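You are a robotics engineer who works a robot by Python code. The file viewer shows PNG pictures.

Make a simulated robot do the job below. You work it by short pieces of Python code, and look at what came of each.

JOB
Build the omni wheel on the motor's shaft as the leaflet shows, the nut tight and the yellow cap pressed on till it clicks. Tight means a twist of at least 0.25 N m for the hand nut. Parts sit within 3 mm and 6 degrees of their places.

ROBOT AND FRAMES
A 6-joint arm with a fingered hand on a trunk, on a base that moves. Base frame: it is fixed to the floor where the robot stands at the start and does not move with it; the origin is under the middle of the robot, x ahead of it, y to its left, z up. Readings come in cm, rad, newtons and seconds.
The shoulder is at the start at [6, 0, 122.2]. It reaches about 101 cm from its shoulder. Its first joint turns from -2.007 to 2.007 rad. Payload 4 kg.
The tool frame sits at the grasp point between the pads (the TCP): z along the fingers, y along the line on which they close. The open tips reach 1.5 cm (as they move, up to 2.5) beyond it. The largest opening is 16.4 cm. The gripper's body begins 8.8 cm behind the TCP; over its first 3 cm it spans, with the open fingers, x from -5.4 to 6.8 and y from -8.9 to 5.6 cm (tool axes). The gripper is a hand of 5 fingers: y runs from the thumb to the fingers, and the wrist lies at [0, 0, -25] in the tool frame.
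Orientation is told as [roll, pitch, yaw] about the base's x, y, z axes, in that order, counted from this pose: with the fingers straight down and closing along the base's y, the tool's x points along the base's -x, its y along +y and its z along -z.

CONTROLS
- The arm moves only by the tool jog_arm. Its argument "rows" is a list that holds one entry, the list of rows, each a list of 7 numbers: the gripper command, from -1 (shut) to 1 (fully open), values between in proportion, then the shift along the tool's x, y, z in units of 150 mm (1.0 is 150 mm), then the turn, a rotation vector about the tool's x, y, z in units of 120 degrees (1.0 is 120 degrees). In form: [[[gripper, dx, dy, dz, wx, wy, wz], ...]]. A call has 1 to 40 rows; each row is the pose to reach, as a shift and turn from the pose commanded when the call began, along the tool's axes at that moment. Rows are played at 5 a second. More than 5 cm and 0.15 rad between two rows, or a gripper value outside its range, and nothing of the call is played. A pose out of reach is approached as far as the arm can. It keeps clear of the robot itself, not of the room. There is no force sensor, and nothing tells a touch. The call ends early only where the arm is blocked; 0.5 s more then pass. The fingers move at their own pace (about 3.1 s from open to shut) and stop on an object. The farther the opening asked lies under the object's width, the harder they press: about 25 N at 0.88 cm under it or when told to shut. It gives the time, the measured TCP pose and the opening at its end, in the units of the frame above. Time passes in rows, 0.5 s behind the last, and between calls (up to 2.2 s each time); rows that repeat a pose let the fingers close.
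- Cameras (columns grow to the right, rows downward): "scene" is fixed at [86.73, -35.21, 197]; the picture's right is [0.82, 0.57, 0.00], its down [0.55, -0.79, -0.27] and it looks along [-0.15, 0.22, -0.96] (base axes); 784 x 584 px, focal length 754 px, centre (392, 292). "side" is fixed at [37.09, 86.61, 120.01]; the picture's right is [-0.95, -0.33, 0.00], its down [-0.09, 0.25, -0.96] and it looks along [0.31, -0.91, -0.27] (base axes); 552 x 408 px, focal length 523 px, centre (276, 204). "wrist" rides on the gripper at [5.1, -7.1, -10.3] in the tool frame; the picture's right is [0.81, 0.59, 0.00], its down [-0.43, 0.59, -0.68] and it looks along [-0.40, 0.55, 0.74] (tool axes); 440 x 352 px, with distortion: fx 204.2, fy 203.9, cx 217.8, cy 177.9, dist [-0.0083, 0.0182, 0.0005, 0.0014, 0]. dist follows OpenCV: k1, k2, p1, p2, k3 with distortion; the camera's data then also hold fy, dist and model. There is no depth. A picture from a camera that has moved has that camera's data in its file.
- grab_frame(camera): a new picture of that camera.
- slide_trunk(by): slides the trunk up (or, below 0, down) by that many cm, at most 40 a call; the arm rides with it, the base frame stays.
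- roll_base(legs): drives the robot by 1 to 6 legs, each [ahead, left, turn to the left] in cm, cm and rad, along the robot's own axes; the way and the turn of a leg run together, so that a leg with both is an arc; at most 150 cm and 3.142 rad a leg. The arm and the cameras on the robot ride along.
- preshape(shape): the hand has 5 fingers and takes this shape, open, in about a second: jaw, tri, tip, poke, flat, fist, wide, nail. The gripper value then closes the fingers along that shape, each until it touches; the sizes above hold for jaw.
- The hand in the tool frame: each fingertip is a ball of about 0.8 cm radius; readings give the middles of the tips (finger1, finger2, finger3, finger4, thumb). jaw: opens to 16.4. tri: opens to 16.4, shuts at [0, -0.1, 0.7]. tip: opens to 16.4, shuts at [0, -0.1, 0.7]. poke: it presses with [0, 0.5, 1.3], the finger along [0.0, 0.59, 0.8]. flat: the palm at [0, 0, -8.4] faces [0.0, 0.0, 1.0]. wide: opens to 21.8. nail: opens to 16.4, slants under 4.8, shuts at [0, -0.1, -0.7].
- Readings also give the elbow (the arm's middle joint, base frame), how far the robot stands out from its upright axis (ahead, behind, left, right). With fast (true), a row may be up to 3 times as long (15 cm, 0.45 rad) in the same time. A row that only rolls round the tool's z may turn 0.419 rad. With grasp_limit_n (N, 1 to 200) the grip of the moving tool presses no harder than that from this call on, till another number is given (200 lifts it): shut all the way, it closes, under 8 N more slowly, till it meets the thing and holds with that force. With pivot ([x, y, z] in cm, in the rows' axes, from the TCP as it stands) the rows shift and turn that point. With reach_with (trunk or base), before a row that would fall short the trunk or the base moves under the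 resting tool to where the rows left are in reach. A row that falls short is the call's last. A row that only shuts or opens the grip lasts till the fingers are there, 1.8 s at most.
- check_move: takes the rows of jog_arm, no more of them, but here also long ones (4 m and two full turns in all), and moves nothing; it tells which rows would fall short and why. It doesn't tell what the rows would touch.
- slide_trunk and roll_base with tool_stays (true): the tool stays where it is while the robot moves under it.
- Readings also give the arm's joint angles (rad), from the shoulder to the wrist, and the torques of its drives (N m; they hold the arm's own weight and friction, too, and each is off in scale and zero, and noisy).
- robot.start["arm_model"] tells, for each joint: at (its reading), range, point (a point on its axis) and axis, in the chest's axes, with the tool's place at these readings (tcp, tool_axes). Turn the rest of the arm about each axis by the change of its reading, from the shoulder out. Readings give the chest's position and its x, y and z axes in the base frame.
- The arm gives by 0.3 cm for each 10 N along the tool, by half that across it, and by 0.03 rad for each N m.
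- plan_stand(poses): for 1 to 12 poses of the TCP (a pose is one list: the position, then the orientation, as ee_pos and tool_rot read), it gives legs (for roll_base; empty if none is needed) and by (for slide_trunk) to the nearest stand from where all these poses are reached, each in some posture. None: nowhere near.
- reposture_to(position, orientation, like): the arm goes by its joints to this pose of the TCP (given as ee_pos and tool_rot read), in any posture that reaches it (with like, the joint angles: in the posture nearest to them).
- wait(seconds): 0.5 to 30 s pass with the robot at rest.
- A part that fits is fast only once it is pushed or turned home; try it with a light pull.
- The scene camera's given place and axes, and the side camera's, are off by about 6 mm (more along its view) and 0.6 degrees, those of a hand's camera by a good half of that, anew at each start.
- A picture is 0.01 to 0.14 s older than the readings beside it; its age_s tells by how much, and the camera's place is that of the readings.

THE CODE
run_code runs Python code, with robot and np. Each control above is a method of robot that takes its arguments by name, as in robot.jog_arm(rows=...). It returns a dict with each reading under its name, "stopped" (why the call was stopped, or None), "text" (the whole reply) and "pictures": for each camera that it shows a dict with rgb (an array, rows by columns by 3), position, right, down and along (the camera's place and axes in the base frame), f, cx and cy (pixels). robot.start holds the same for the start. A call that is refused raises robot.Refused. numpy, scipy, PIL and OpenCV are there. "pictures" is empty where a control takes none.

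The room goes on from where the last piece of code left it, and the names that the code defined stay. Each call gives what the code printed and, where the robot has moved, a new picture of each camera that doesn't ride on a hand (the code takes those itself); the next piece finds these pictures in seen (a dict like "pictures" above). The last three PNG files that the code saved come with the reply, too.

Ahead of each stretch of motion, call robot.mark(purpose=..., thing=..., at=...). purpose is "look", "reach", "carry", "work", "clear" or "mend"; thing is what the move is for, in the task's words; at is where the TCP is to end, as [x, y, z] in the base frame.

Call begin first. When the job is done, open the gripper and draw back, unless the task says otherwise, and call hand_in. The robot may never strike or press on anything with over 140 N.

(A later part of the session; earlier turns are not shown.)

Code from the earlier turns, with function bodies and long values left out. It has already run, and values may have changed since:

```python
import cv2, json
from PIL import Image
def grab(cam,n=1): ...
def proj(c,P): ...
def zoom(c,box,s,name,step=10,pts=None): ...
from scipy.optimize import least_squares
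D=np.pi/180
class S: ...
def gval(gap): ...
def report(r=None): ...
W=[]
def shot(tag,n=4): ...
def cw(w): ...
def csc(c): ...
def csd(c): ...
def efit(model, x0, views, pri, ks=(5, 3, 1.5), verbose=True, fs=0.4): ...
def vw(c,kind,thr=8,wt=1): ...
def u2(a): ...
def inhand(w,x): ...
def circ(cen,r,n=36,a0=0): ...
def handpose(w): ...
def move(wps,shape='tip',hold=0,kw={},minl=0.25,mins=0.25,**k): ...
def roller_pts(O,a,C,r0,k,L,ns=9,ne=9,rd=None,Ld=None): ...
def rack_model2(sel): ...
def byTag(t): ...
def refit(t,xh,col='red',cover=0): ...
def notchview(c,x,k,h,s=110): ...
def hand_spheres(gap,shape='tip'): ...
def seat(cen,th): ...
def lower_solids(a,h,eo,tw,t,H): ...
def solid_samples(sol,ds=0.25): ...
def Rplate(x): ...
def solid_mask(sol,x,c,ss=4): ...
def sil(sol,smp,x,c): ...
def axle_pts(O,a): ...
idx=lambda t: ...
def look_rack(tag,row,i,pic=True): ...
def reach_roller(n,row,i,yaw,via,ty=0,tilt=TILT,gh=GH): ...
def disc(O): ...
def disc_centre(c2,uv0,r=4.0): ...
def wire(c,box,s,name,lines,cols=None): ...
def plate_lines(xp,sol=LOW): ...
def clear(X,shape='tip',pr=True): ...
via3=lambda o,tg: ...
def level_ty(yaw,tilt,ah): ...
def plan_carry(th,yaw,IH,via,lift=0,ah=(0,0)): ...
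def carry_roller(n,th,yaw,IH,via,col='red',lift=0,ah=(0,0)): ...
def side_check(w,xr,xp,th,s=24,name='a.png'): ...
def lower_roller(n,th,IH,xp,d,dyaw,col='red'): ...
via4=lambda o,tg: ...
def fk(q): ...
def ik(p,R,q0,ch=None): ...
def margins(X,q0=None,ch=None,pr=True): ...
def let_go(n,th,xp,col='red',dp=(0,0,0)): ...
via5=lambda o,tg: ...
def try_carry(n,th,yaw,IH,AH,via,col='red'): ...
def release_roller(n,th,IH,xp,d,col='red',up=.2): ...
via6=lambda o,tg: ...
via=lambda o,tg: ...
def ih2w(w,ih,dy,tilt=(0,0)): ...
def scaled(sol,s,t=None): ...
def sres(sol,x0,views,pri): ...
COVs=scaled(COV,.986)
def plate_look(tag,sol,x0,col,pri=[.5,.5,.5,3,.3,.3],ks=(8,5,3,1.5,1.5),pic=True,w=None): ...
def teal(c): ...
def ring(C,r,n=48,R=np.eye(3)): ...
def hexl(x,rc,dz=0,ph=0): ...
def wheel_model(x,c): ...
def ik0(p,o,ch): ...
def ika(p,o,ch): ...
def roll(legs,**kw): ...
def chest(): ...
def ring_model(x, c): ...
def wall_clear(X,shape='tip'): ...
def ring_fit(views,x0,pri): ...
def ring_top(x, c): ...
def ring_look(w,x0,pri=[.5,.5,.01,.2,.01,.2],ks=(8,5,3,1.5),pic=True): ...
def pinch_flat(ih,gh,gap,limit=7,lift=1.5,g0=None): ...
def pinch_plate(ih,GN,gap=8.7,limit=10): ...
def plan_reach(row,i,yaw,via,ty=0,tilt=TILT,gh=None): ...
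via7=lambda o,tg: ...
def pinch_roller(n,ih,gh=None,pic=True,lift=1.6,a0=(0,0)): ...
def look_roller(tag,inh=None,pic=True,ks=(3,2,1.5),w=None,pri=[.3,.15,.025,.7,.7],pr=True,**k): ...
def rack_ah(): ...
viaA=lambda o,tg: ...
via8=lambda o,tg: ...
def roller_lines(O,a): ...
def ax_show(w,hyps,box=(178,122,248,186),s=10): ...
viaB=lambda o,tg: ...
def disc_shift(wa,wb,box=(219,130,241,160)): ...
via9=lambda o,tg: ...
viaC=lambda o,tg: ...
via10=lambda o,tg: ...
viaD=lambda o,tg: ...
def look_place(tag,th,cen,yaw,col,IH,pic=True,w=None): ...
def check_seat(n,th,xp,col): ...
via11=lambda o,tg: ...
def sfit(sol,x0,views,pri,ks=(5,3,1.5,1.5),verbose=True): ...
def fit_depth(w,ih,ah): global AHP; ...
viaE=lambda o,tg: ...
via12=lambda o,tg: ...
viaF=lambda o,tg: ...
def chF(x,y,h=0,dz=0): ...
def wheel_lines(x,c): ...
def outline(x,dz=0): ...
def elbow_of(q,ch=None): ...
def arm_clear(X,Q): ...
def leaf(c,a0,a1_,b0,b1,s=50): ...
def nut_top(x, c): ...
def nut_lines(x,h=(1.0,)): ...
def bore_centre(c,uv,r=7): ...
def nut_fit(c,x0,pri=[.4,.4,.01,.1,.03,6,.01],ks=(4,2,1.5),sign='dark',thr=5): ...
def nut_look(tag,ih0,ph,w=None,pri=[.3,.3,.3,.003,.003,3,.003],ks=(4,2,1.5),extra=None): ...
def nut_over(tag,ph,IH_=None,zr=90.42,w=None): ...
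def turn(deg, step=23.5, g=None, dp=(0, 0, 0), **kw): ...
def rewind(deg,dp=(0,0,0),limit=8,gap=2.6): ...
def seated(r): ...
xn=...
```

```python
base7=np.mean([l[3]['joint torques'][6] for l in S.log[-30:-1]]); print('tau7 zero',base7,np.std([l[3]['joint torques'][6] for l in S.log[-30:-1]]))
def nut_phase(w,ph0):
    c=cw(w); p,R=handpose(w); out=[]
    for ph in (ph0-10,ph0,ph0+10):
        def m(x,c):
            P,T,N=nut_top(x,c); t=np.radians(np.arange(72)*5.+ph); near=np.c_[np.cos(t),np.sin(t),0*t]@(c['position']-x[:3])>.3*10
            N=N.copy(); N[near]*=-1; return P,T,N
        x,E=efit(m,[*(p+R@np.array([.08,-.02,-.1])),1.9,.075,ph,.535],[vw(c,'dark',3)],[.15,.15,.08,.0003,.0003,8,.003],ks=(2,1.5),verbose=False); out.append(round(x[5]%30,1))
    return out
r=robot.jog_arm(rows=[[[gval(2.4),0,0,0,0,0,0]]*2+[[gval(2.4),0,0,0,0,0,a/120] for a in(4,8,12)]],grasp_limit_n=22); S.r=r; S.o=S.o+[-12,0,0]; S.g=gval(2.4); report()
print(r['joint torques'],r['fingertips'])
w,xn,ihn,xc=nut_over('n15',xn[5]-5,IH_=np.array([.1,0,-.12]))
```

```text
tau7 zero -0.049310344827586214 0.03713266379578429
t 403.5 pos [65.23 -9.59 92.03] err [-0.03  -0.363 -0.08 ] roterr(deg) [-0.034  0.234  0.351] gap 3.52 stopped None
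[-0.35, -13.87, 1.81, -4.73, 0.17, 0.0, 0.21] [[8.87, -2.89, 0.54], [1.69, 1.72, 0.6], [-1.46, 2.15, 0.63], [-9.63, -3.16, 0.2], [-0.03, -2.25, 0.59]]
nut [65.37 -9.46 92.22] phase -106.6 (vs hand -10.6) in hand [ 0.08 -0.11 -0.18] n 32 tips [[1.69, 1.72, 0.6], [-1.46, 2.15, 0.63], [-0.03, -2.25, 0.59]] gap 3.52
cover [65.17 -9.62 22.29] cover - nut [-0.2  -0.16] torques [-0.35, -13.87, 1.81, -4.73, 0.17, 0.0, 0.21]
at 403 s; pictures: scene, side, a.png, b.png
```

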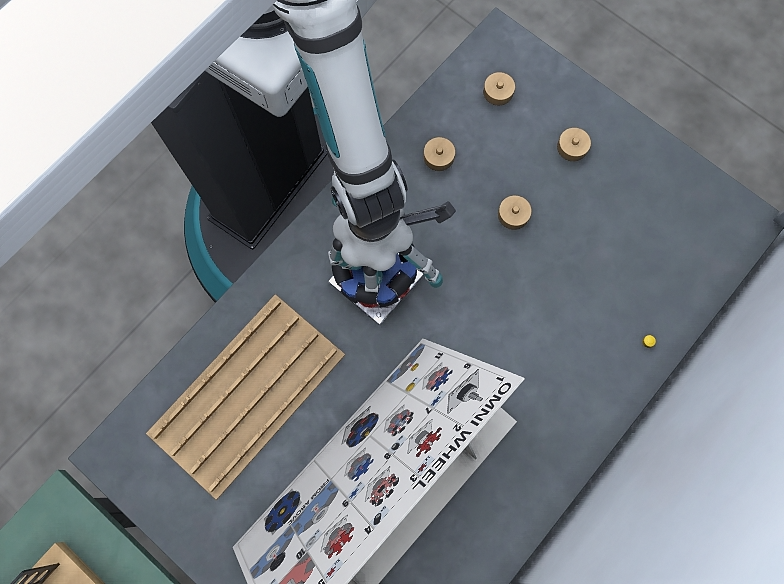

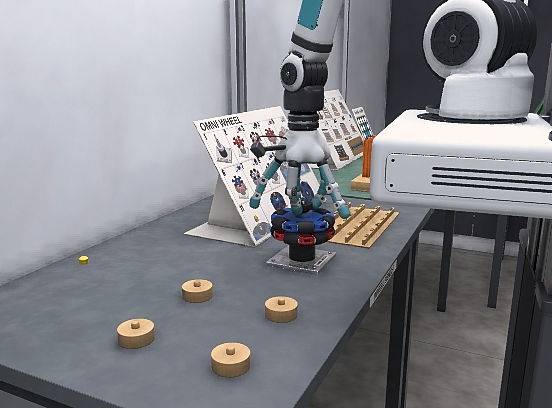

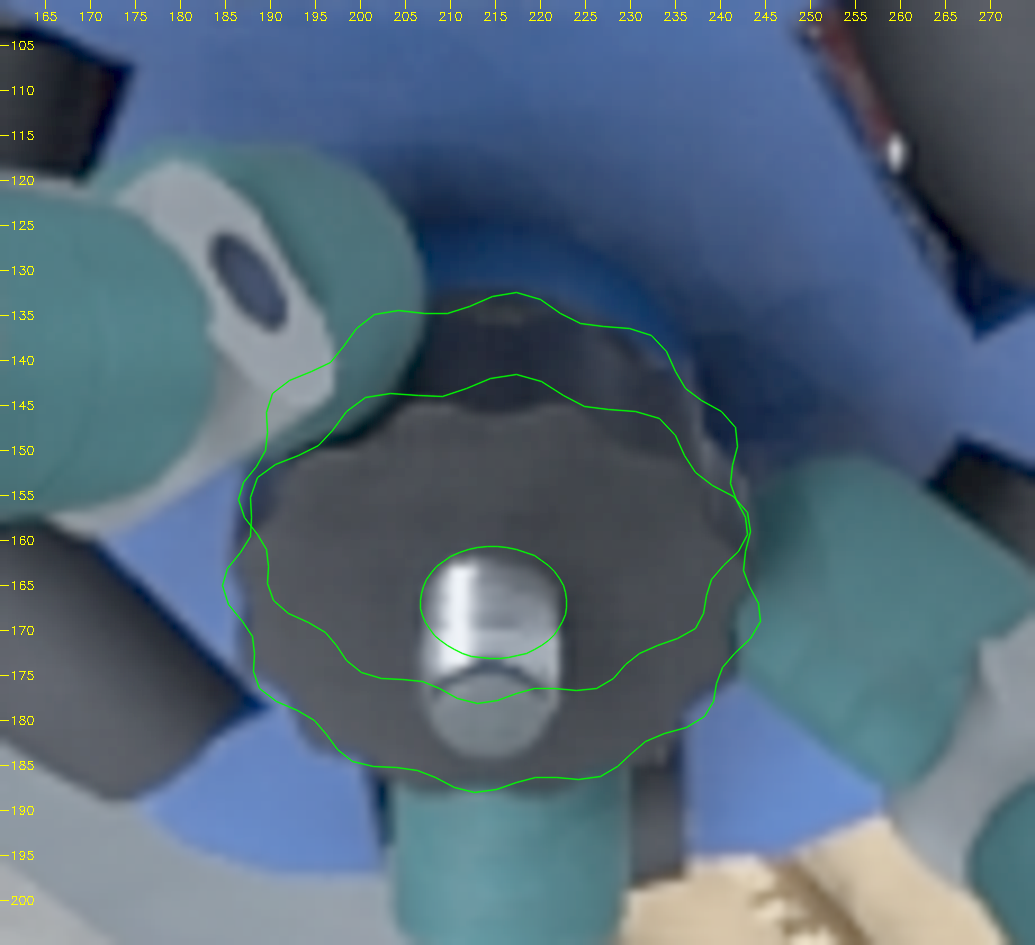

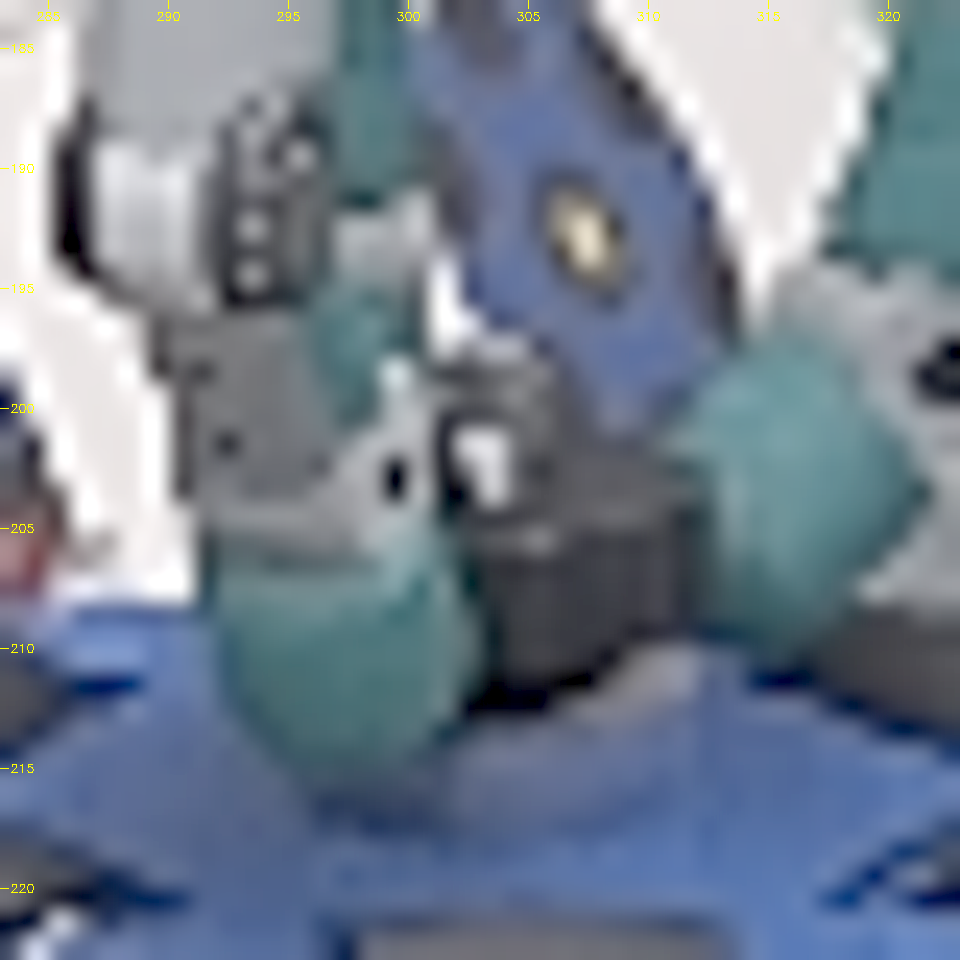

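```python
def nut_phase(w,z=92.1,show=False):
    c=cw(w); I=c['rgb'].astype(np.float32).mean(2); p,R=handpose(w); cen=np.r_[(p+R@np.array([.06,0,-.1]))[:2],z]
    az=np.degrees(np.arctan2(*(c['position']-cen)[[1,0]])); th=az+np.arange(-22,52,1.); rr=np.arange(1.45,2.3,.01)
    P=cen+(rr[:,None,None]*np.stack([np.cos(th*D),np.sin(th*D),0*th],-1)[None]); uv=proj(c,P.reshape(-1,3)).reshape(len(rr),len(th),2).astype(np.float32)-.5
    U=cv2.remap(I,uv[...,0],uv[...,1],cv2.INTER_CUBIC); G=cv2.GaussianBlur(U,(0,0),sigmaX=1.5,sigmaY=3); e=rr[np.argmin(np.diff(G,axis=0)[10:-10],axis=0)+10]
    A=np.c_[np.ones(len(th)),np.cos(th*D),np.sin(th*D),np.cos(12*th*D),np.sin(12*th*D)]
    k=least_squares(lambda k:A@k-e,np.linalg.lstsq(A,e,rcond=None)[0],loss='cauchy',f_scale=.02).x
    return round(np.degrees(np.arctan2(k[4],k[3]))/12%30,1),round(float(np.hypot(k[3],k[4])),3)
for t in ('n131','n140','n141','n15'): print(t,byTag(t)['co'][0],nut_phase(byTag(t)))
turn(15,step=4); w=shot('n16'); print(nut_phase(w),S.r['fingertips'],S.r['joint torques'])
zoom(cw(w),(160,100,275,205),9,'a.png',5);
```

```text
n131 -284.0 (np.float64(3.3), 0.076)
n140 -64.0 (np.float64(15.8), 0.067)
n141 -174.0 (np.float64(4.9), 0.073)
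n15 -186.0 (np.float64(4.8), 0.074)
t 404.5 pos [65.17 -9.61 92.13] err [-0.09  -0.383  0.02 ] roterr(deg) [-0.281  0.228  0.741] gap 3.52 stopped None
j7 1.431 tau7 0.22 [1.571, -4.363]
(np.float64(25.0), 0.067) [[8.87, -2.89, 0.54], [1.57, 1.78, 0.63], [-1.36, 2.18, 0.66], [-9.32, -3.1, 0.38], [-0.03, -2.25, 0.59]] [0.66, -14.61, 1.72, -2.78, 0.26, 0.5, 0.22]
at 405 s; pictures: scene, side, a.png
```

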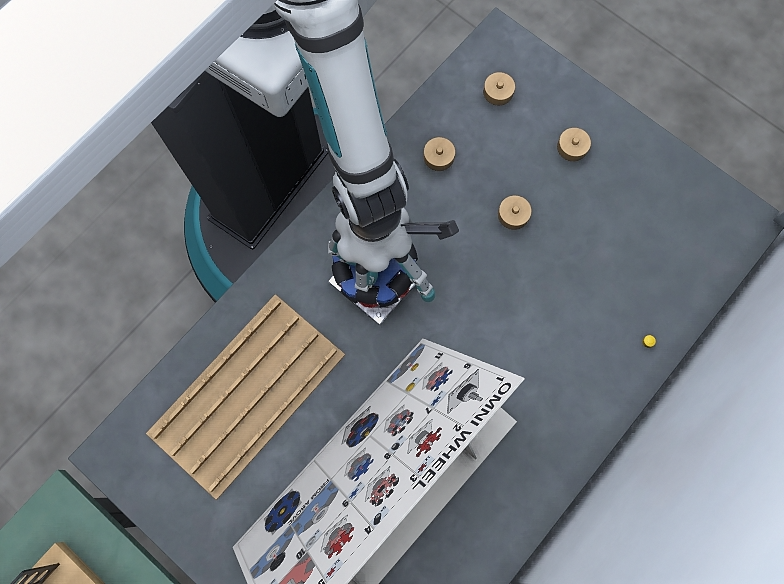

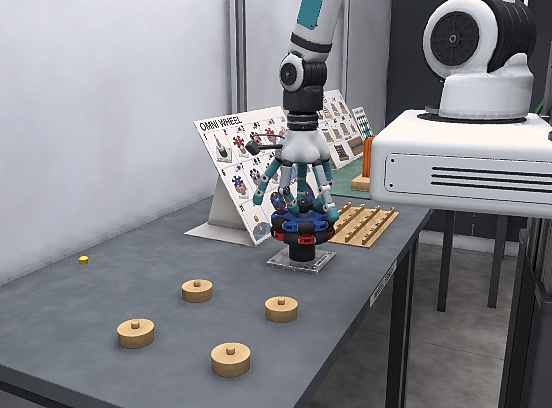

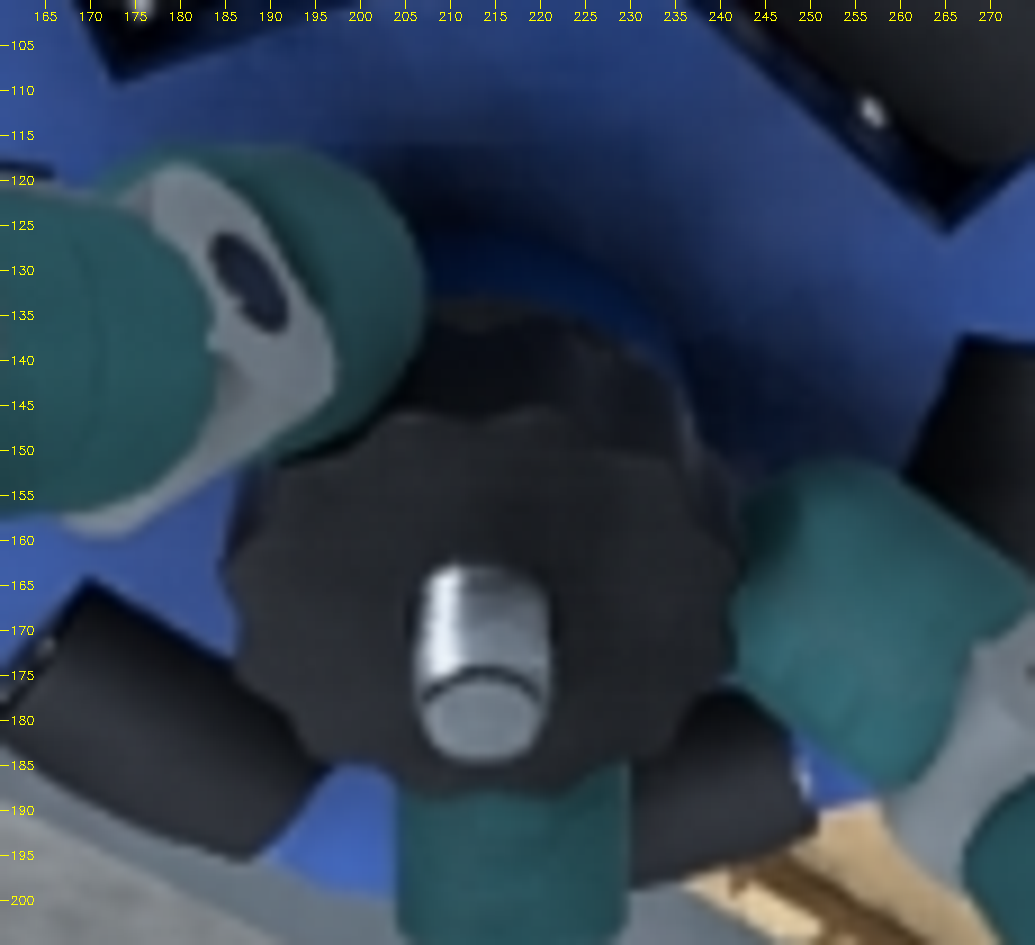

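```python
for t in ('n141','n15','n16'):
    v=byTag(t); xc,pp=sfit(COVs,[65.1,-9.55,89.45,22.4,0,0],[vw(cw(v),'blue')],[.5,.5,.03,3,.03,.03],ks=(4,2,1.5,1.5)); p,R=handpose(v); print(t,p,(R.T@(xc[:3]-p)).round(2))
A=[zoom(csd(byTag(t)['side']),(260,195,345,280),6.5,None,10) for t in ('v8','n16')]; Image.fromarray(np.hstack(A)).save('b.png')
A=[zoom(csc(byTag(t)['scene']),(320,230,430,335),5,None,10) for t in ('n1','n16')]; Image.fromarray(np.hstack(A)).save('c.png')
```

```text
sfit [65.199 -9.572 89.45  22.428  0.     0.   ] bias -0.03 n [160] medres 0.339
n141 [65.111 -9.525 92.046] [0.1  0.05 2.6 ]
sfit [65.173 -9.62  89.45  22.285  0.     0.   ] bias -0.09 n [172] medres 0.257
n15 [65.28  -9.556 92.035] [-0.09  0.07  2.59]
sfit [65.071 -9.579 89.45  22.325  0.     0.   ] bias -0.07 n [138] medres 0.275
n16 [65.283 -9.548 92.083] [-0.19  0.09  2.63]
at 405 s; pictures: b.png, c.png
```

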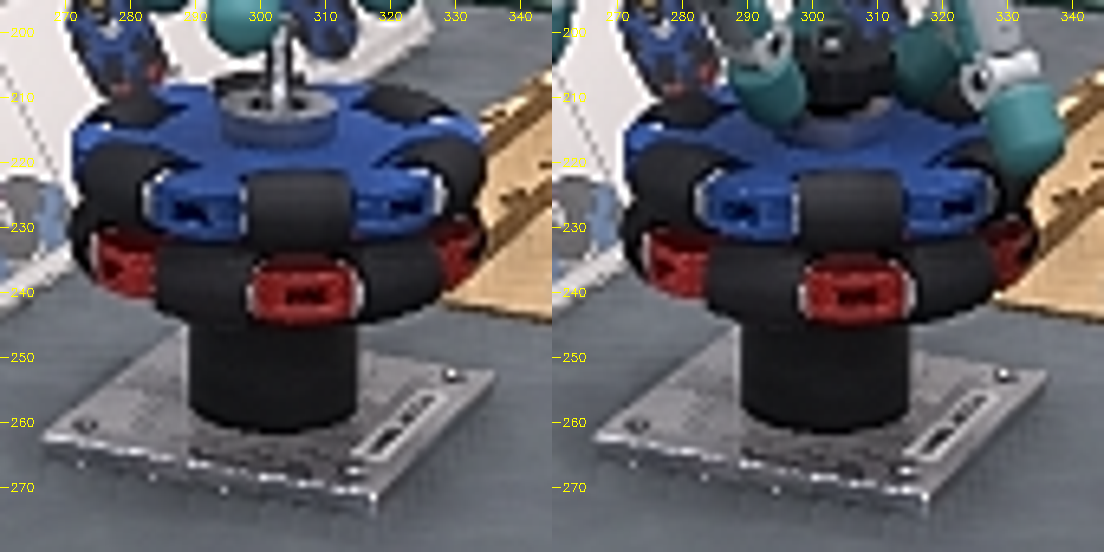

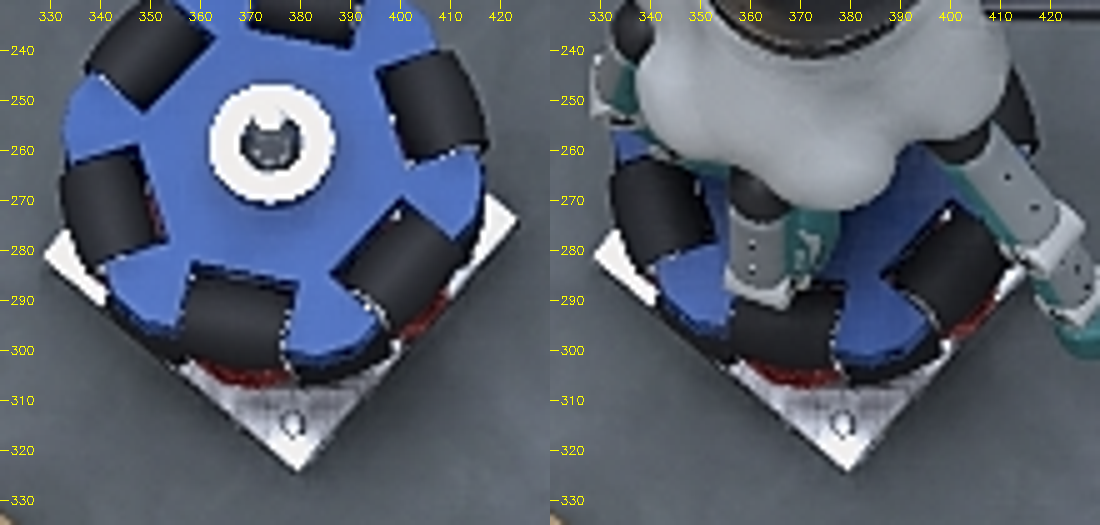

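```python
turn(24,step=6); w=shot('n17'); print(nut_phase(w),S.r['fingertips'],S.r['joint torques'])
xc,pp=sfit(COVs,[65.1,-9.55,89.45,22.4,0,0],[vw(cw(w),'blue')],[.5,.5,.03,3,.03,.03],ks=(4,2,1.5,1.5))
zoom(cw(w),(160,100,275,205),9,'a.png',5);
```

```text
t 405.8 pos [65.18 -9.59 92.02] err [-0.08  -0.363 -0.09 ] roterr(deg) [-0.202 -0.123  0.734] gap 3.53 stopped None
j7 1.826 tau7 0.42 [1.047, -4.887]
(np.float64(9.8), 0.069) [[8.87, -2.89, 0.54], [1.02, 2.21, 0.64], [-1.01, 2.32, 0.6], [-9.32, -3.1, 0.38], [0.0, -2.38, 0.54]] [-0.62, -13.42, 1.63, -3.45, 0.61, 0.46, 0.42]
sfit [65.08  -9.625 89.45  22.451  0.     0.   ] bias -0.42 n [153] medres 0.257
at 406 s; pictures: scene, side, a.png
```

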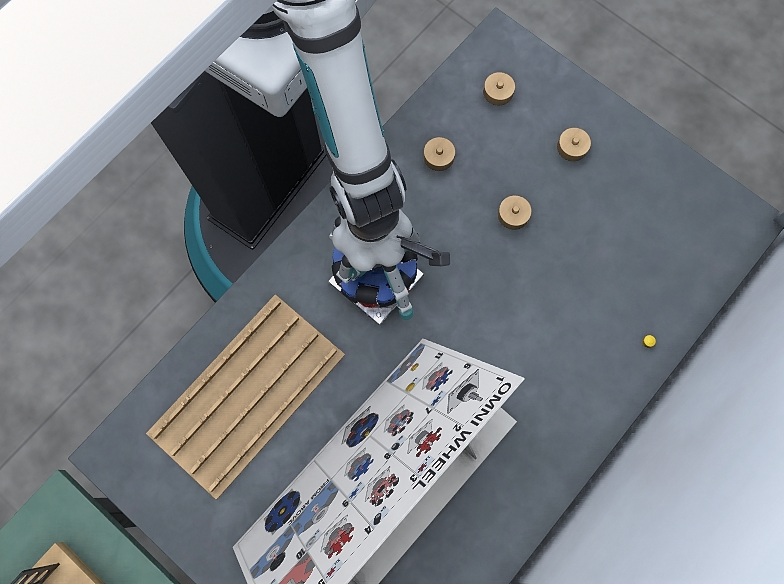

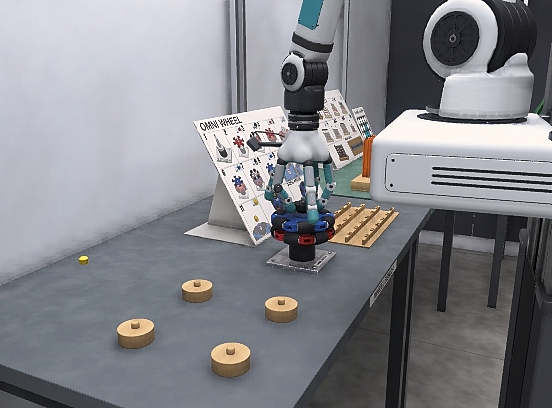

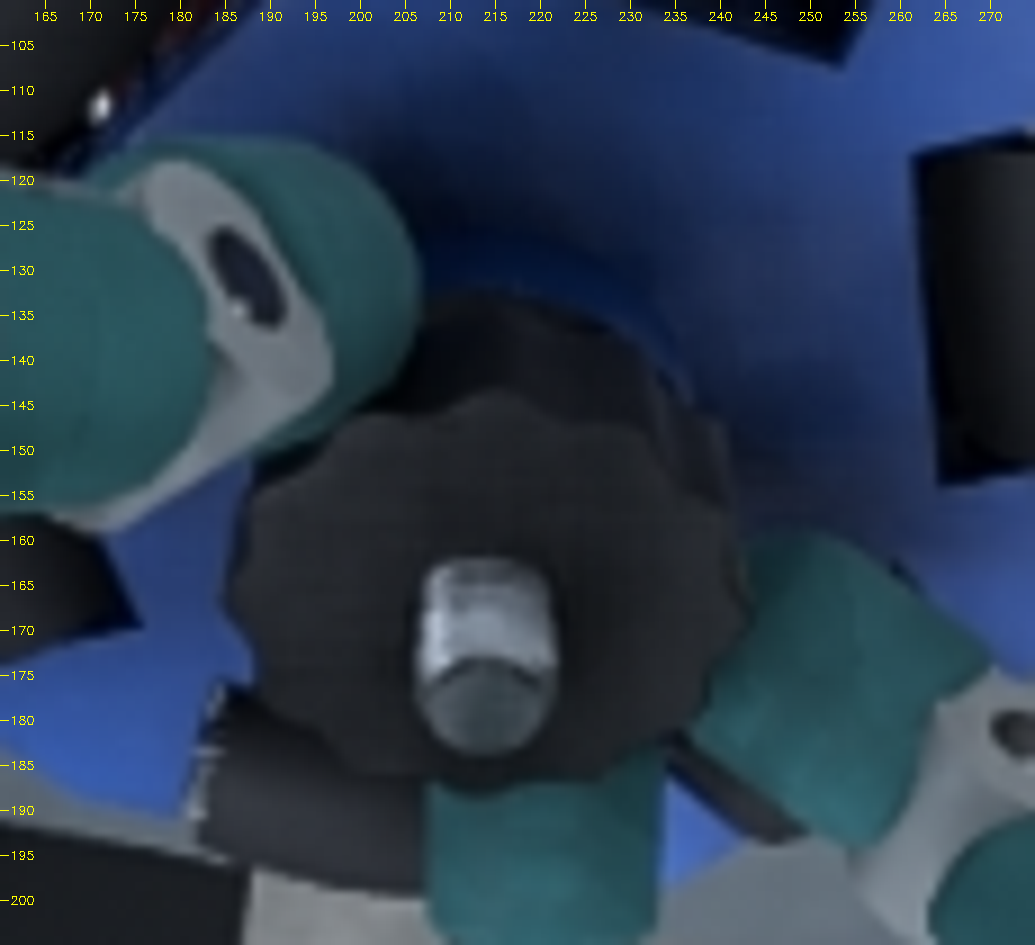

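```python
def cyl_model(x,c):
    # x: cx,cy,ztop,R,h : outline of an upright cylinder
    P,T,N=circ(x[:3],x[3],40); v=c['position']-x[:3]; az=np.arctan2(v[1],v[0]); near=(N[:,:2]@v[:2])>0
    P=P.copy(); P[near]-=[0,0,x[4]]; return P,T,N
vs=[cw(byTag('w1c')),cw(byTag('w0'))]
def cyl_fixed(x0,cams):
    masks={id(c):(circ(np.array(x0[:3]),1,40)[2][:,:2]@(c['position']-x0[:3])[:2])>0 for c in cams}
    def m(x,c):
        P,T,N=circ(x[:3],x[3],40); P=P.copy(); P[masks[id(c)]]-=[0,0,x[4]]; return P,T,N
    return m
x0=np.array([106.2,6.1,80.95,.9,1.0]); xk,E=efit(cyl_fixed(x0,vs),x0,[vw(c,'yellow',8) for c in vs],[.5,.5,.4,.2,.4],ks=(6,3,2,1.5))
c2=csd(byTag('n17')['side']); c3=csc(byTag('n17')['scene'])
L=lambda x:[ring(x[:3],x[3]),ring(x[:3]-[0,0,x[4]],x[3])]
out=[]
for c,s,h in((vs[0],10,25),(vs[1],20,12),(c2,25,10),(c3,25,10)):
    u,v=proj(c,xk[None,:3]-[0,0,.5])[0].astype(int); a=wire(c,(u-h,v-h,u+h,v+h),s,'a.png',L(xk)); b=wire(c,(u-h,v-h,u+h,v+h),s,'a.png',[]); out.append(np.vstack([cv2.resize(a,(380,380)),cv2.resize(b,(380,380))]))
Image.fromarray(np.hstack(out)).save('a.png')
```

```text
fit [106.082   6.133  81.119   0.849   1.021] n [40, 40] medres 0.118
at 406 s; pictures: a.png
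```

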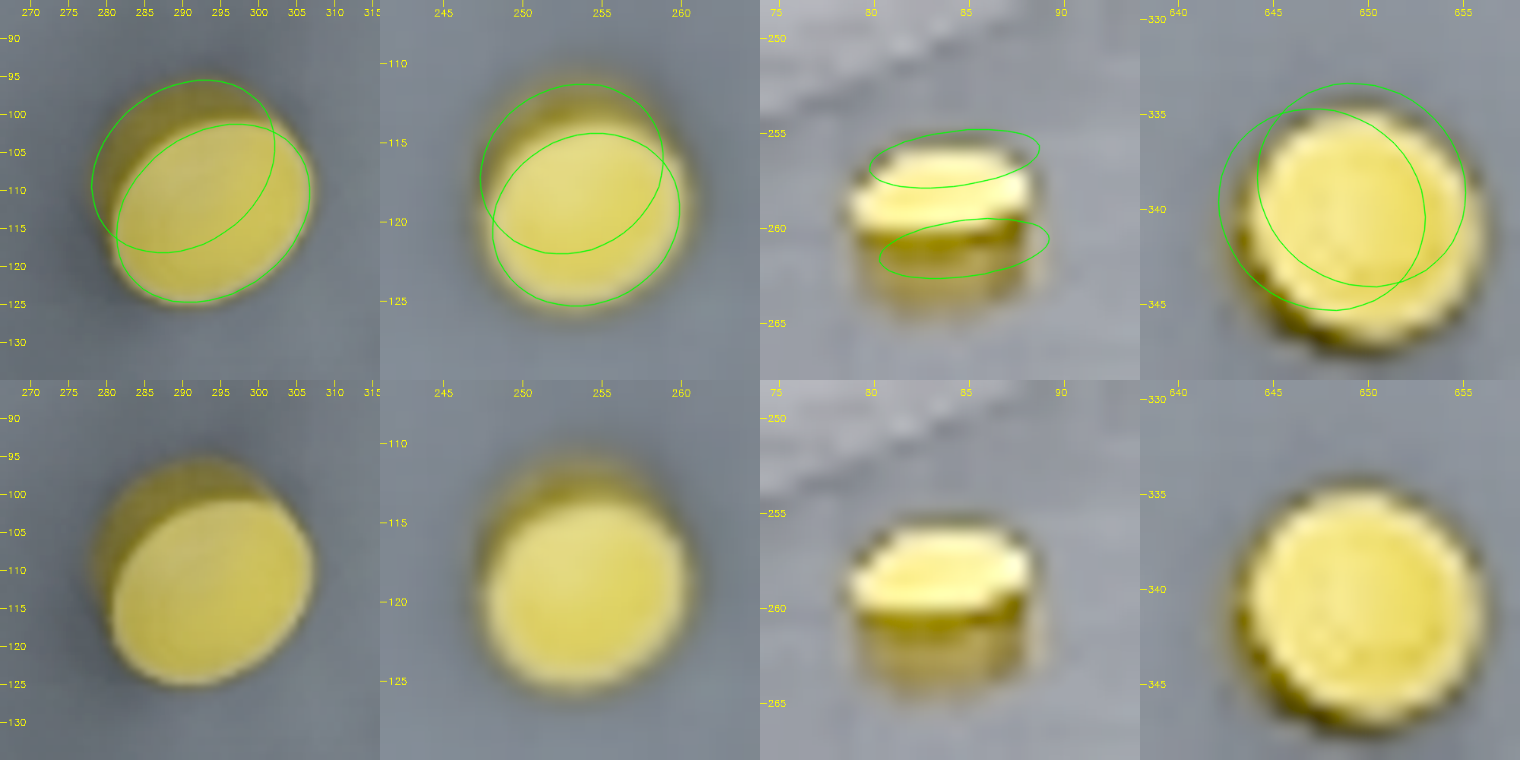

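```python
import inspect
sc=grab('scene',4); sd=grab('side',4)
Image.fromarray(sc['rgb']).save('a.png')
print(type(csc),type(csd),type(cw))
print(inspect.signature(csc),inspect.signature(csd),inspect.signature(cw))
c=csc(sc) if True else None
print(proj(c,[106.15,6.1,81.0]))
uv=proj(c,[106.15,6.1,81.0]).astype(int)
zoom(c,(uv[0]-45,uv[1]-35,uv[0]+45,uv[1]+35),9,'b.png')
Image.fromarray(sd['rgb']).resize((1104,816),Image.BICUBIC).save('c.png')
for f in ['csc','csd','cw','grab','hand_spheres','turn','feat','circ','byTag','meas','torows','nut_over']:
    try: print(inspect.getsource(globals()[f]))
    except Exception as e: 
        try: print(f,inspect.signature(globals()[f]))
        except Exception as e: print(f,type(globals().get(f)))
```

```text
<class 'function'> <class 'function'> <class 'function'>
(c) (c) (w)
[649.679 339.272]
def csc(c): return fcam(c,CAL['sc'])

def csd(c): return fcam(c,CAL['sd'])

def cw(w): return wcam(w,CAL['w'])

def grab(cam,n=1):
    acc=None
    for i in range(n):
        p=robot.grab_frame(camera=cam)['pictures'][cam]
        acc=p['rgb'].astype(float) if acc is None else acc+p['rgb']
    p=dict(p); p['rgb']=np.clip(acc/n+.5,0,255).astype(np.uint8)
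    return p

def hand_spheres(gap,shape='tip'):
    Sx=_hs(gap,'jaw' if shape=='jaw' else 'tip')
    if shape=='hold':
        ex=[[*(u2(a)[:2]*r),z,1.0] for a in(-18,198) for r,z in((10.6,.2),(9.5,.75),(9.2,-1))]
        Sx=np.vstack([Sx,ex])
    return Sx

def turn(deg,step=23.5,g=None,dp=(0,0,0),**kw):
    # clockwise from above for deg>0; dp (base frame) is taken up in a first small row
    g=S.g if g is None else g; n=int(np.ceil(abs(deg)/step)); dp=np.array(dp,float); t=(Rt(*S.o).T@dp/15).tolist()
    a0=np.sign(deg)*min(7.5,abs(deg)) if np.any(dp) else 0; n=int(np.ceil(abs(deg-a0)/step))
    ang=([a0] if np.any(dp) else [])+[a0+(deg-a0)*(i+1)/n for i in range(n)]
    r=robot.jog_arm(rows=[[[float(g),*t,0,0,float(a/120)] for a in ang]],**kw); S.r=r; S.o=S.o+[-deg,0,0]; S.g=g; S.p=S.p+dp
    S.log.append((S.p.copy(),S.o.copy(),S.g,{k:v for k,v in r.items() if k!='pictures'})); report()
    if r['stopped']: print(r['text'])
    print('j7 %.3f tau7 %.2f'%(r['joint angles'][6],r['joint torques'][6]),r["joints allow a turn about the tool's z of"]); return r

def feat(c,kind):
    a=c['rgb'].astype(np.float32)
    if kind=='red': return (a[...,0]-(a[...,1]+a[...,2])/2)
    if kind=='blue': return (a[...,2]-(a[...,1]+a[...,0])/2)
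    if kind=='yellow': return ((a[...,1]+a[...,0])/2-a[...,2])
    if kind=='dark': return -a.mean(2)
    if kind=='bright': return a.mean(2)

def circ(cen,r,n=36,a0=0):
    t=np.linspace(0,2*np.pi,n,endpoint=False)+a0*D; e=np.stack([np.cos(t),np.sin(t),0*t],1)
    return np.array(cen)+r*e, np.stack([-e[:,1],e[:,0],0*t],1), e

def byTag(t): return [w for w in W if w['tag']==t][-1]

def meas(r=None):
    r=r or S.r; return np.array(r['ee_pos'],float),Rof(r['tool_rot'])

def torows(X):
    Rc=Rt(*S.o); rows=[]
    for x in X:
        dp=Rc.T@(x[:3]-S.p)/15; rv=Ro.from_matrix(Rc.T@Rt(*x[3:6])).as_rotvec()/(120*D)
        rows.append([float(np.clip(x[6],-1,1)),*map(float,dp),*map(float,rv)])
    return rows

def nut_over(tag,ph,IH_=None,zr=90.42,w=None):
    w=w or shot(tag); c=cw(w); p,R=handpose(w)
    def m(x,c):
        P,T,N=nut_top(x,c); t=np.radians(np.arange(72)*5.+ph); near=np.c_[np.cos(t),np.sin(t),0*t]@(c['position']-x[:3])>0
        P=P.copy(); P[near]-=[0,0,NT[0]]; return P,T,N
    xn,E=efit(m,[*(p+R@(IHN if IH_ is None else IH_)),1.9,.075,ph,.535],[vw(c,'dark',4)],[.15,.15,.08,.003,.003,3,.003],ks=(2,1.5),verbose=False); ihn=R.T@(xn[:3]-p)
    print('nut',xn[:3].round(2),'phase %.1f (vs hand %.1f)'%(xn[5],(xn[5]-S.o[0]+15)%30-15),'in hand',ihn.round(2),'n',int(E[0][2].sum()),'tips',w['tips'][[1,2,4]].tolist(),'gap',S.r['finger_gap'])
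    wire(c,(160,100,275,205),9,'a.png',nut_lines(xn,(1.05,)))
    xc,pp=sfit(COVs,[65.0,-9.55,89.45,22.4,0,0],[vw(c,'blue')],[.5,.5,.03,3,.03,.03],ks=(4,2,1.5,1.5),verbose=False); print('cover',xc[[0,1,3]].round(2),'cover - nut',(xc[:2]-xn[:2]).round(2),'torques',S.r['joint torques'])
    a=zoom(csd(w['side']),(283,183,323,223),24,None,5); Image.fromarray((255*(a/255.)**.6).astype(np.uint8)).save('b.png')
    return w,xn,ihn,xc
at 406 s; pictures: a.png, b.png, c.png
```

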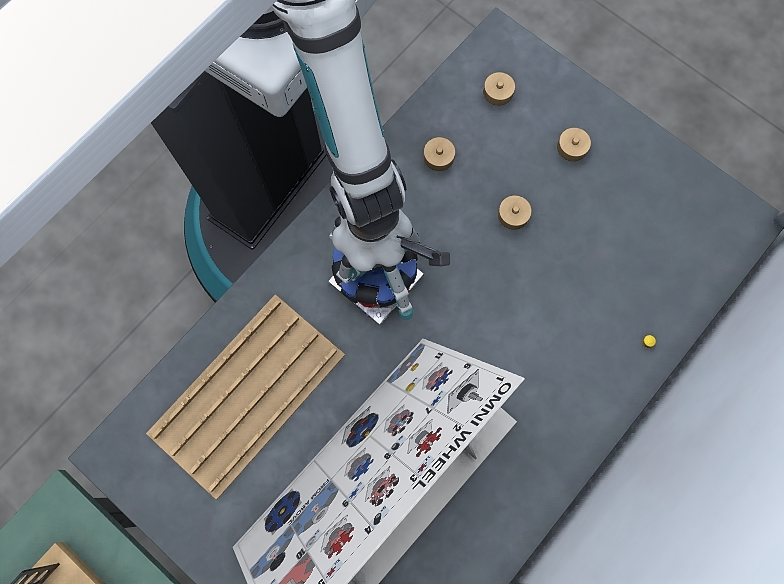

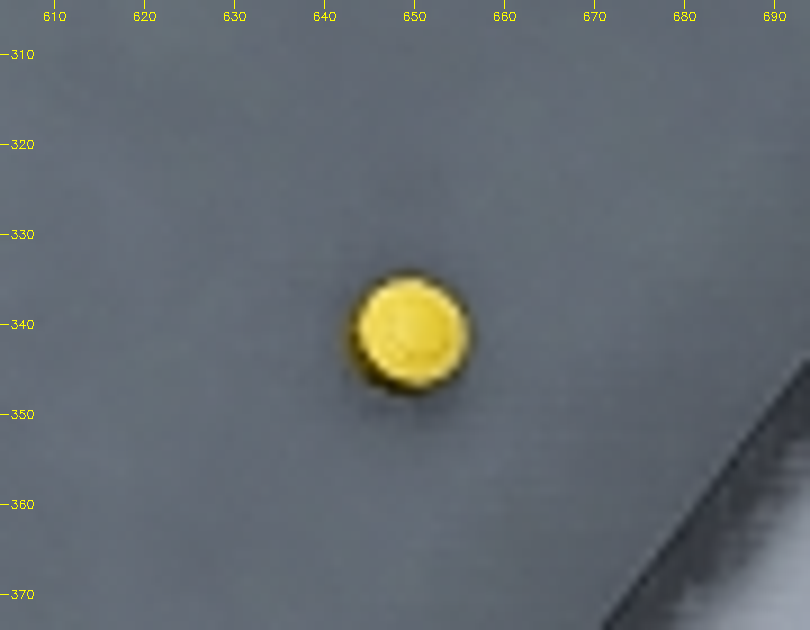

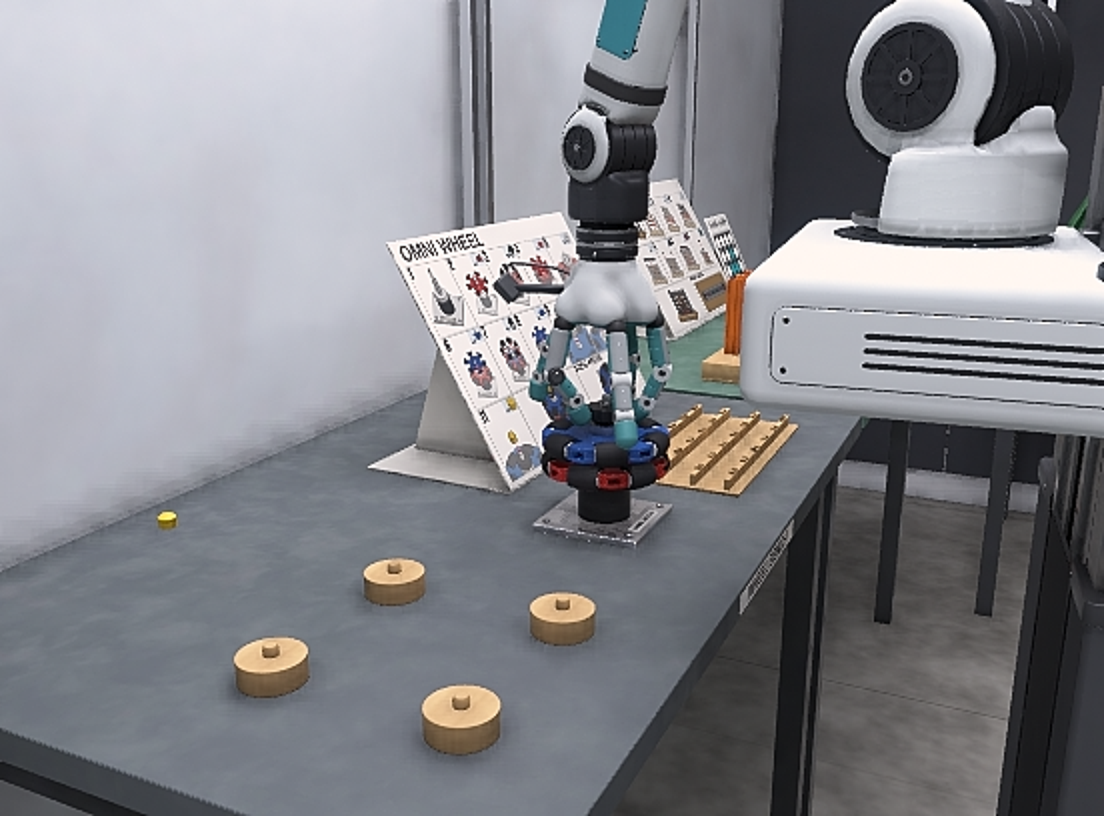

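```python
c1=csc(sc); c2=csd(sd)
x0=np.array([106.15,6.1,81.05,.87,1.05])
xc,E=efit(cyl_fixed(x0,[c1,c2]),x0,[vw(c1,'yellow',8),vw(c2,'yellow',8)],[.5,.5,.3,.2,.3])
zoom(c1,(380,330,460,410),11,'a.png')
zoom(c2,(225,170,295,250),11,'b.png')
u=proj(c2,xc[:3]).astype(int)
wire(c2,(u[0]-14,u[1]-10,u[0]+14,u[1]+14),30,'c.png',[np.vstack([circ(xc[:3]-[0,0,h],xc[3],40)[0]]*2)[:41] for h in(0,xc[4])])
print([w['tag'] for w in W][-45:])
for p,o,g,r in S.log[-62:]:
    print(r['time_s'],p.round(2),o.round(1),'g%.2f'%((g+1)*8.2),r['ee_pos'],r['finger_gap'],[r['fingertips'][i] for i in(1,2,4)],r['joint torques'][1])
```

```text
-13.84  91.35] [-39.5 -21.   -6.4] g1.40 [61.84, -14.12, 91.23] 2.53 [[1.04, 1.43, 0.6], [-1.22, 1.6, 0.59], [0.09, -2.01, 0.61]] -16.56
280.9 [ 61.93 -13.62  90.48] [-39.5 -21.   -6.4] g1.40 [61.94, -13.78, 90.46] 2.38 [[1.15, 1.56, 0.59], [-1.2, 1.57, 0.71], [0.11, -1.96, 0.7]] -16.5
281.7 [ 61.9  -13.63  89.94] [-39.5 -21.   -6.4] g1.40 [61.82, -13.99, 89.92] 2.38 [[1.15, 1.56, 0.59], [-1.2, 1.57, 0.71], [0.11, -1.96, 0.7]] -16.53
284.2 [ 60.96 -14.24  92.72] [-39.5 -18.5  -6.4] g3.30 [61.04, -14.48, 92.57] 3.27 [[1.42, 2.0, 0.67], [-1.38, 1.98, 0.65], [-0.03, -2.46, 0.75]] -15.73
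289.2 [ 63.18 -33.44  85.56] [-186.3  -15.     4. ] g3.40 [63.19, -33.73, 85.57] 3.38 [[1.46, 2.1, 0.63], [-1.38, 1.98, 0.65], [-0.03, -2.41, 0.68]] -19.78
292.0 [ 63.34 -33.99  84.43] [-186.3  -15.     4. ] g1.40 [63.2, -34.2, 84.41] 2.25 [[1.19, 1.48, 0.69], [-1.08, 1.57, 0.68], [-0.08, -2.04, 0.65]] -19.46
295.4 [62.52 -4.85 91.55] [-156.3  -20.     3.2] g1.40 [62.54, -5.07, 91.62] 2.3 [[1.19, 1.48, 0.69], [-1.24, 1.48, 0.56], [-0.08, -2.04, 0.65]] -21.0
296.1 [62.65 -4.61 90.68] [-156.5  -20.     3.2] g1.40 [62.54, -4.9, 90.57] 2.31 [[1.19, 1.48, 0.69], [-1.18, 1.6, 0.57], [0.01, -2.02, 0.65]] -19.47
297.3 [62.75 -4.56 91.38] [-156.5  -20.     3.2] g1.40 [62.79, -4.78, 91.27] 2.22 [[1.15, 1.43, 0.7], [-1.2, 1.5, 0.78], [-0.05, -1.94, 0.66]] -20.73
298.0 [62.82 -4.49 91.48] [-158.5  -20.     3.2] g1.40 [62.75, -4.57, 91.4] 2.22 [[1.15, 1.43, 0.7], [-1.16, 1.51, 0.73], [-0.05, -1.94, 0.66]] -21.48
298.9 [62.76 -4.48 90.88] [-158.5  -20.     3.2] g1.40 [62.71, -4.7, 90.7] 2.22 [[1.15, 1.43, 0.7], [-1.16, 1.51, 0.73], [-0.05, -1.94, 0.66]] -21.27
299.6 [62.77 -4.51 90.33] [-158.5  -20.     3.2] g1.40 [62.82, -4.71, 90.13] 2.22 [[1.15, 1.43, 0.7], [-1.16, 1.51, 0.73], [-0.05, -1.94, 0.66]] -21.25
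301.9 [62.24 -3.61 93.15] [-158.5  -17.5    3.2] g3.30 [62.18, -3.83, 93.0] 3.14 [[1.38, 1.98, 0.66], [-1.35, 1.93, 0.64], [0.1, -2.39, 0.71]] -20.75
304.8 [80.57 32.05 93.15] [-158.4  -17.5    3.2] g3.30 [80.6, 31.68, 92.93] 3.14 [[1.38, 1.98, 0.66], [-1.35, 1.93, 0.64], [0.1, -2.39, 0.71]] -21.36
307.6 [80.82 27.79 85.8 ] [-106.4    0.     0. ] g12.00 [80.74, 27.57, 85.52] 8.39 [[3.0, 4.02, 0.66], [-2.94, 3.95, 0.65], [-0.04, -5.11, 0.64]] -21.21
310.7 [80.89 28.04 82.95] [-106.2    0.     0. ] g8.70 [80.72, 27.69, 82.69] 9.69 [[3.4, 4.68, 0.74], [-3.29, 4.55, 0.7], [-0.04, -5.64, 0.71]] -21.04
311.7 [80.89 28.04 84.05] [-106.2    0.     0. ] g8.70 [80.74, 27.73, 83.91] 9.69 [[3.4, 4.62, 0.73], [-3.29, 4.55, 0.7], [0.11, -5.61, 0.66]] -20.59
315.7 [66.5  -9.62 94.94] [-97.1   0.    0. ] g8.70 [66.31, -10.03, 95.08] 9.68 [[3.4, 4.62, 0.73], [-3.42, 4.66, 0.7], [0.11, -5.61, 0.66]] -13.42
316.9 [66.57 -9.46 92.5 ] [-96.6   0.    0. ] g8.70 [66.4, -9.76, 92.4] 9.68 [[3.4, 4.62, 0.73], [-3.32, 4.58, 0.72], [0.11, -5.61, 0.66]] -14.97
317.7 [66.47 -9.38 91.72] [-96.9   0.    0. ] g8.70 [66.3, -9.87, 91.83] 9.68 [[3.4, 4.62, 0.73], [-3.32, 4.58, 0.72], [0.11, -5.61, 0.66]] -13.71
319.8 [66.47 -9.38 93.72] [-96.9   0.    0. ] g11.00 [66.3, -9.74, 93.77] 11.21 [[3.73, 5.12, 0.73], [-3.71, 5.07, 0.73], [-0.03, -6.28, 0.65]] -13.75
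324.6 [103.78 -12.84  84.  ] [-96.3  -3.5   0. ] g4.70 [103.59, -13.28, 83.91] 4.72 [[1.74, 2.62, 0.57], [-1.88, 2.42, 0.59], [0.07, -3.1, 0.72]] -28.49
327.5 [104.2  -12.55  81.69] [-96.3  -4.5   0. ] g2.40 [104.05, -13.08, 81.76] 3.37 [[1.35, 2.02, 0.59], [-1.37, 1.86, 0.6], [-0.06, -2.35, 0.6]] -27.62
328.6 [103.98 -12.55  83.19] [-96.3  -4.5   0. ] g2.40 [103.78, -13.06, 83.12] 3.0 [[0.97, 1.32, 0.43], [-1.06, 1.35, 0.42], [-0.04, -1.73, 0.32]] -27.35
333.0 [103.61 -12.84  81.53] [-96.3   0.    0. ] g2.40 [103.34, -13.34, 81.58] 3.21 [[1.36, 1.9, 0.6], [-1.46, 1.95, 0.58], [0.06, -2.25, 0.61]] -27.0
334.1 [103.61 -12.84  82.73] [-96.3   0.    0. ] g2.40 [103.48, -13.28, 82.87] 3.16 [[1.36, 1.9, 0.6], [-1.36, 1.86, 0.69], [0.06, -2.25, 0.61]] -27.96
338.8 [65.14 -9.24 95.46] [-96.3   0.    0. ] g2.40 [64.7, -9.61, 95.42] 3.17 [[1.36, 1.9, 0.6], [-1.38, 1.95, 0.56], [0.06, -2.25, 0.61]] -12.26
339.9 [65.29 -9.22 92.1 ] [-96.3   0.    0. ] g2.40 [65.04, -9.75, 91.93] 3.17 [[1.36, 1.9, 0.6], [-1.38, 1.95, 0.56], [0.06, -2.25, 0.61]] -14.23
340.8 [65.19 -9.02 91.33] [-96.3   0.    0. ] g2.40 [65.07, -9.52, 91.31] 3.19 [[1.36, 1.9, 0.6], [-1.38, 1.95, 0.56], [0.06, -2.25, 0.61]] -13.5
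343.2 [65.19 -9.02 95.53] [-96.3   0.    0. ] g4.80 [64.94, -9.26, 95.4] 4.67 [[1.89, 2.61, 0.8], [-1.88, 2.53, 0.67], [0.01, -3.15, 0.61]] -11.71
346.2 [92.93  0.03 84.18] [-32.7   0.    0. ] g5.40 [92.82, -0.24, 84.01] 5.36 [[2.0, 2.83, 0.76], [-2.13, 2.78, 0.64], [0.05, -3.55, 0.57]] -24.11
349.1 [92.89 -0.21 81.86] [-32.7   0.    0. ] g2.60 [92.7, -0.53, 81.64] 3.82 [[1.5, 2.03, 0.56], [-1.51, 2.05, 0.68], [-0.03, -2.55, 0.51]] -24.45
350.2 [92.89 -0.21 83.06] [-32.7   0.    0. ] g2.60 [92.77, -0.64, 82.9] 3.82 [[1.5, 2.03, 0.56], [-1.51, 2.05, 0.68], [-0.03, -2.55, 0.51]] -23.61
353.5 [65.28 -9.04 95.46] [16.  0.  0.] g2.60 [65.06, -9.37, 95.35] 3.73 [[1.49, 1.99, 0.59], [-1.51, 2.05, 0.68], [-0.03, -2.55, 0.51]] -12.75
354.3 [65.28 -9.17 95.11] [16.  0.  0.] g2.60 [65.22, -9.5, 94.99] 3.73 [[1.49, 1.99, 0.59], [-1.51, 2.05, 0.68], [-0.03, -2.55, 0.51]] -12.96
355.5 [65.19 -9.15 94.51] [16.  0.  0.] g2.60 [65.05, -9.47, 94.39] 3.73 [[1.49, 1.99, 0.59], [-1.51, 2.05, 0.68], [-0.03, -2.55, 0.51]] -12.81
356.4 [65.19 -9.15 94.01] [16.  0.  0.] g2.60 [65.09, -9.51, 93.86] 3.73 [[1.49, 1.99, 0.59], [-1.51, 2.05, 0.68], [-0.03, -2.55, 0.51]] -12.49
357.3 [65.19 -9.15 93.51] [16.  0.  0.] g2.60 [65.08, -9.44, 93.29] 3.73 [[1.49, 1.99, 0.59], [-1.51, 2.05, 0.68], [-0.07, -2.68, 0.55]] -13.26
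358.3 [65.19 -9.15 93.01] [16.  0.  0.] g2.60 [65.02, -9.53, 92.91] 3.78 [[1.4, 2.04, 0.6], [-1.56, 2.0, 0.6], [-0.07, -2.68, 0.55]] -13.15
359.1 [65.23 -9.21 92.68] [16.  0.  0.] g2.60 [65.03, -9.49, 92.82] 3.8 [[1.56, 2.05, 0.55], [-1.56, 2.01, 0.62], [-0.01, -2.54, 0.44]] -11.29
360.8 [65.23 -9.21 92.68] [-104.    0.    0.] g2.60 [65.13, -9.68, 92.68] 3.84 [[1.56, 2.05, 0.55], [-1.56, 2.01, 0.62], [-0.01, -2.54, 0.44]] -11.81
362.9 [65.3  -9.25 92.6 ] [-284.    0.    0.] g2.60 [65.06, -9.64, 92.61] 3.82 [[1.56, 2.05, 0.55], [-1.56, 2.01, 0.62], [-0.01, -2.54, 0.44]] -13.35
368.9 [65.3  -9.25 92.58] [46.  0.  0.] g2.60 [65.17, -9.6, 92.36] 3.55 [[1.51, 2.05, 0.59], [-1.49, 2.16, 0.51], [0.1, -2.42, 0.65]] -13.82
372.5 [65.3  -9.25 92.48] [-284.    0.    0.] g2.60 [65.03, -9.59, 92.2] 3.56 [[1.51, 2.05, 0.59], [-1.57, 2.02, 0.61], [-0.02, -2.49, 0.62]] -14.27
378.7 [65.3  -9.25 92.46] [46.  0.  0.] g2.60 [65.08, -9.63, 92.24] 3.39 [[1.51, 2.05, 0.59], [-1.54, 2.04, 0.7], [0.03, -2.45, 0.55]] -14.31
382.2 [65.3  -9.25 92.34] [-284.    0.    0.] g2.60 [65.01, -9.58, 92.24] 3.39 [[1.51, 2.05, 0.59], [-1.54, 2.04, 0.7], [0.03, -2.45, 0.55]] -15.1
388.3 [65.3  -9.25 92.3 ] [46.  0.  0.] g2.60 [65.02, -9.58, 92.23] 3.44 [[1.5, 2.11, 0.61], [-1.54, 2.04, 0.7], [0.03, -2.39, 0.64]] -13.78
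390.6 [65.3  -9.25 92.23] [-119.    0.    0.] g2.60 [65.12, -9.61, 92.25] 3.46 [[1.55, 1.98, 0.58], [-1.5, 2.08, 0.64], [-0.03, -2.41, 0.74]] -14.24
392.6 [65.3  -9.25 92.16] [-284.    0.    0.] g2.60 [65.05, -9.66, 91.98] 3.5 [[1.59, 2.13, 0.59], [-1.53, 2.06, 0.74], [-0.02, -2.38, 0.61]] -14.13
398.8 [65.26 -9.23 92.19] [46.  0.  0.] g2.60 [65.0, -9.71, 92.01] 3.62 [[1.51, 2.09, 0.54], [-1.53, 2.06, 0.74], [-0.02, -2.53, 0.64]] -14.84
400.5 [65.26 -9.23 92.15] [-64.   0.   0.] g2.60 [65.13, -9.53, 92.0] 3.57 [[1.52, 1.99, 0.62], [-1.45, 2.0, 0.68], [-0.02, -2.53, 0.64]] -13.52
402.1 [65.26 -9.23 92.11] [-174.    0.    0.] g2.60 [64.97, -9.57, 92.03] 3.61 [[1.83, 1.95, 0.6], [-1.56, 2.07, 0.59], [-0.02, -2.53, 0.64]] -14.42
404.5 [65.26 -9.23 92.11] [-201.    0.    0.] g2.40 [65.17, -9.61, 92.13] 3.52 [[1.57, 1.78, 0.63], [-1.36, 2.18, 0.66], [-0.03, -2.25, 0.59]] -14.61
405.8 [65.26 -9.23 92.11] [-225.    0.    0.] g2.40 [65.18, -9.59, 92.02] 3.53 [[1.02, 2.21, 0.64], [-1.01, 2.32, 0.6], [0.0, -2.38, 0.54]] -13.42
at 406 s; pictures: a.png, b.png, c.png
```

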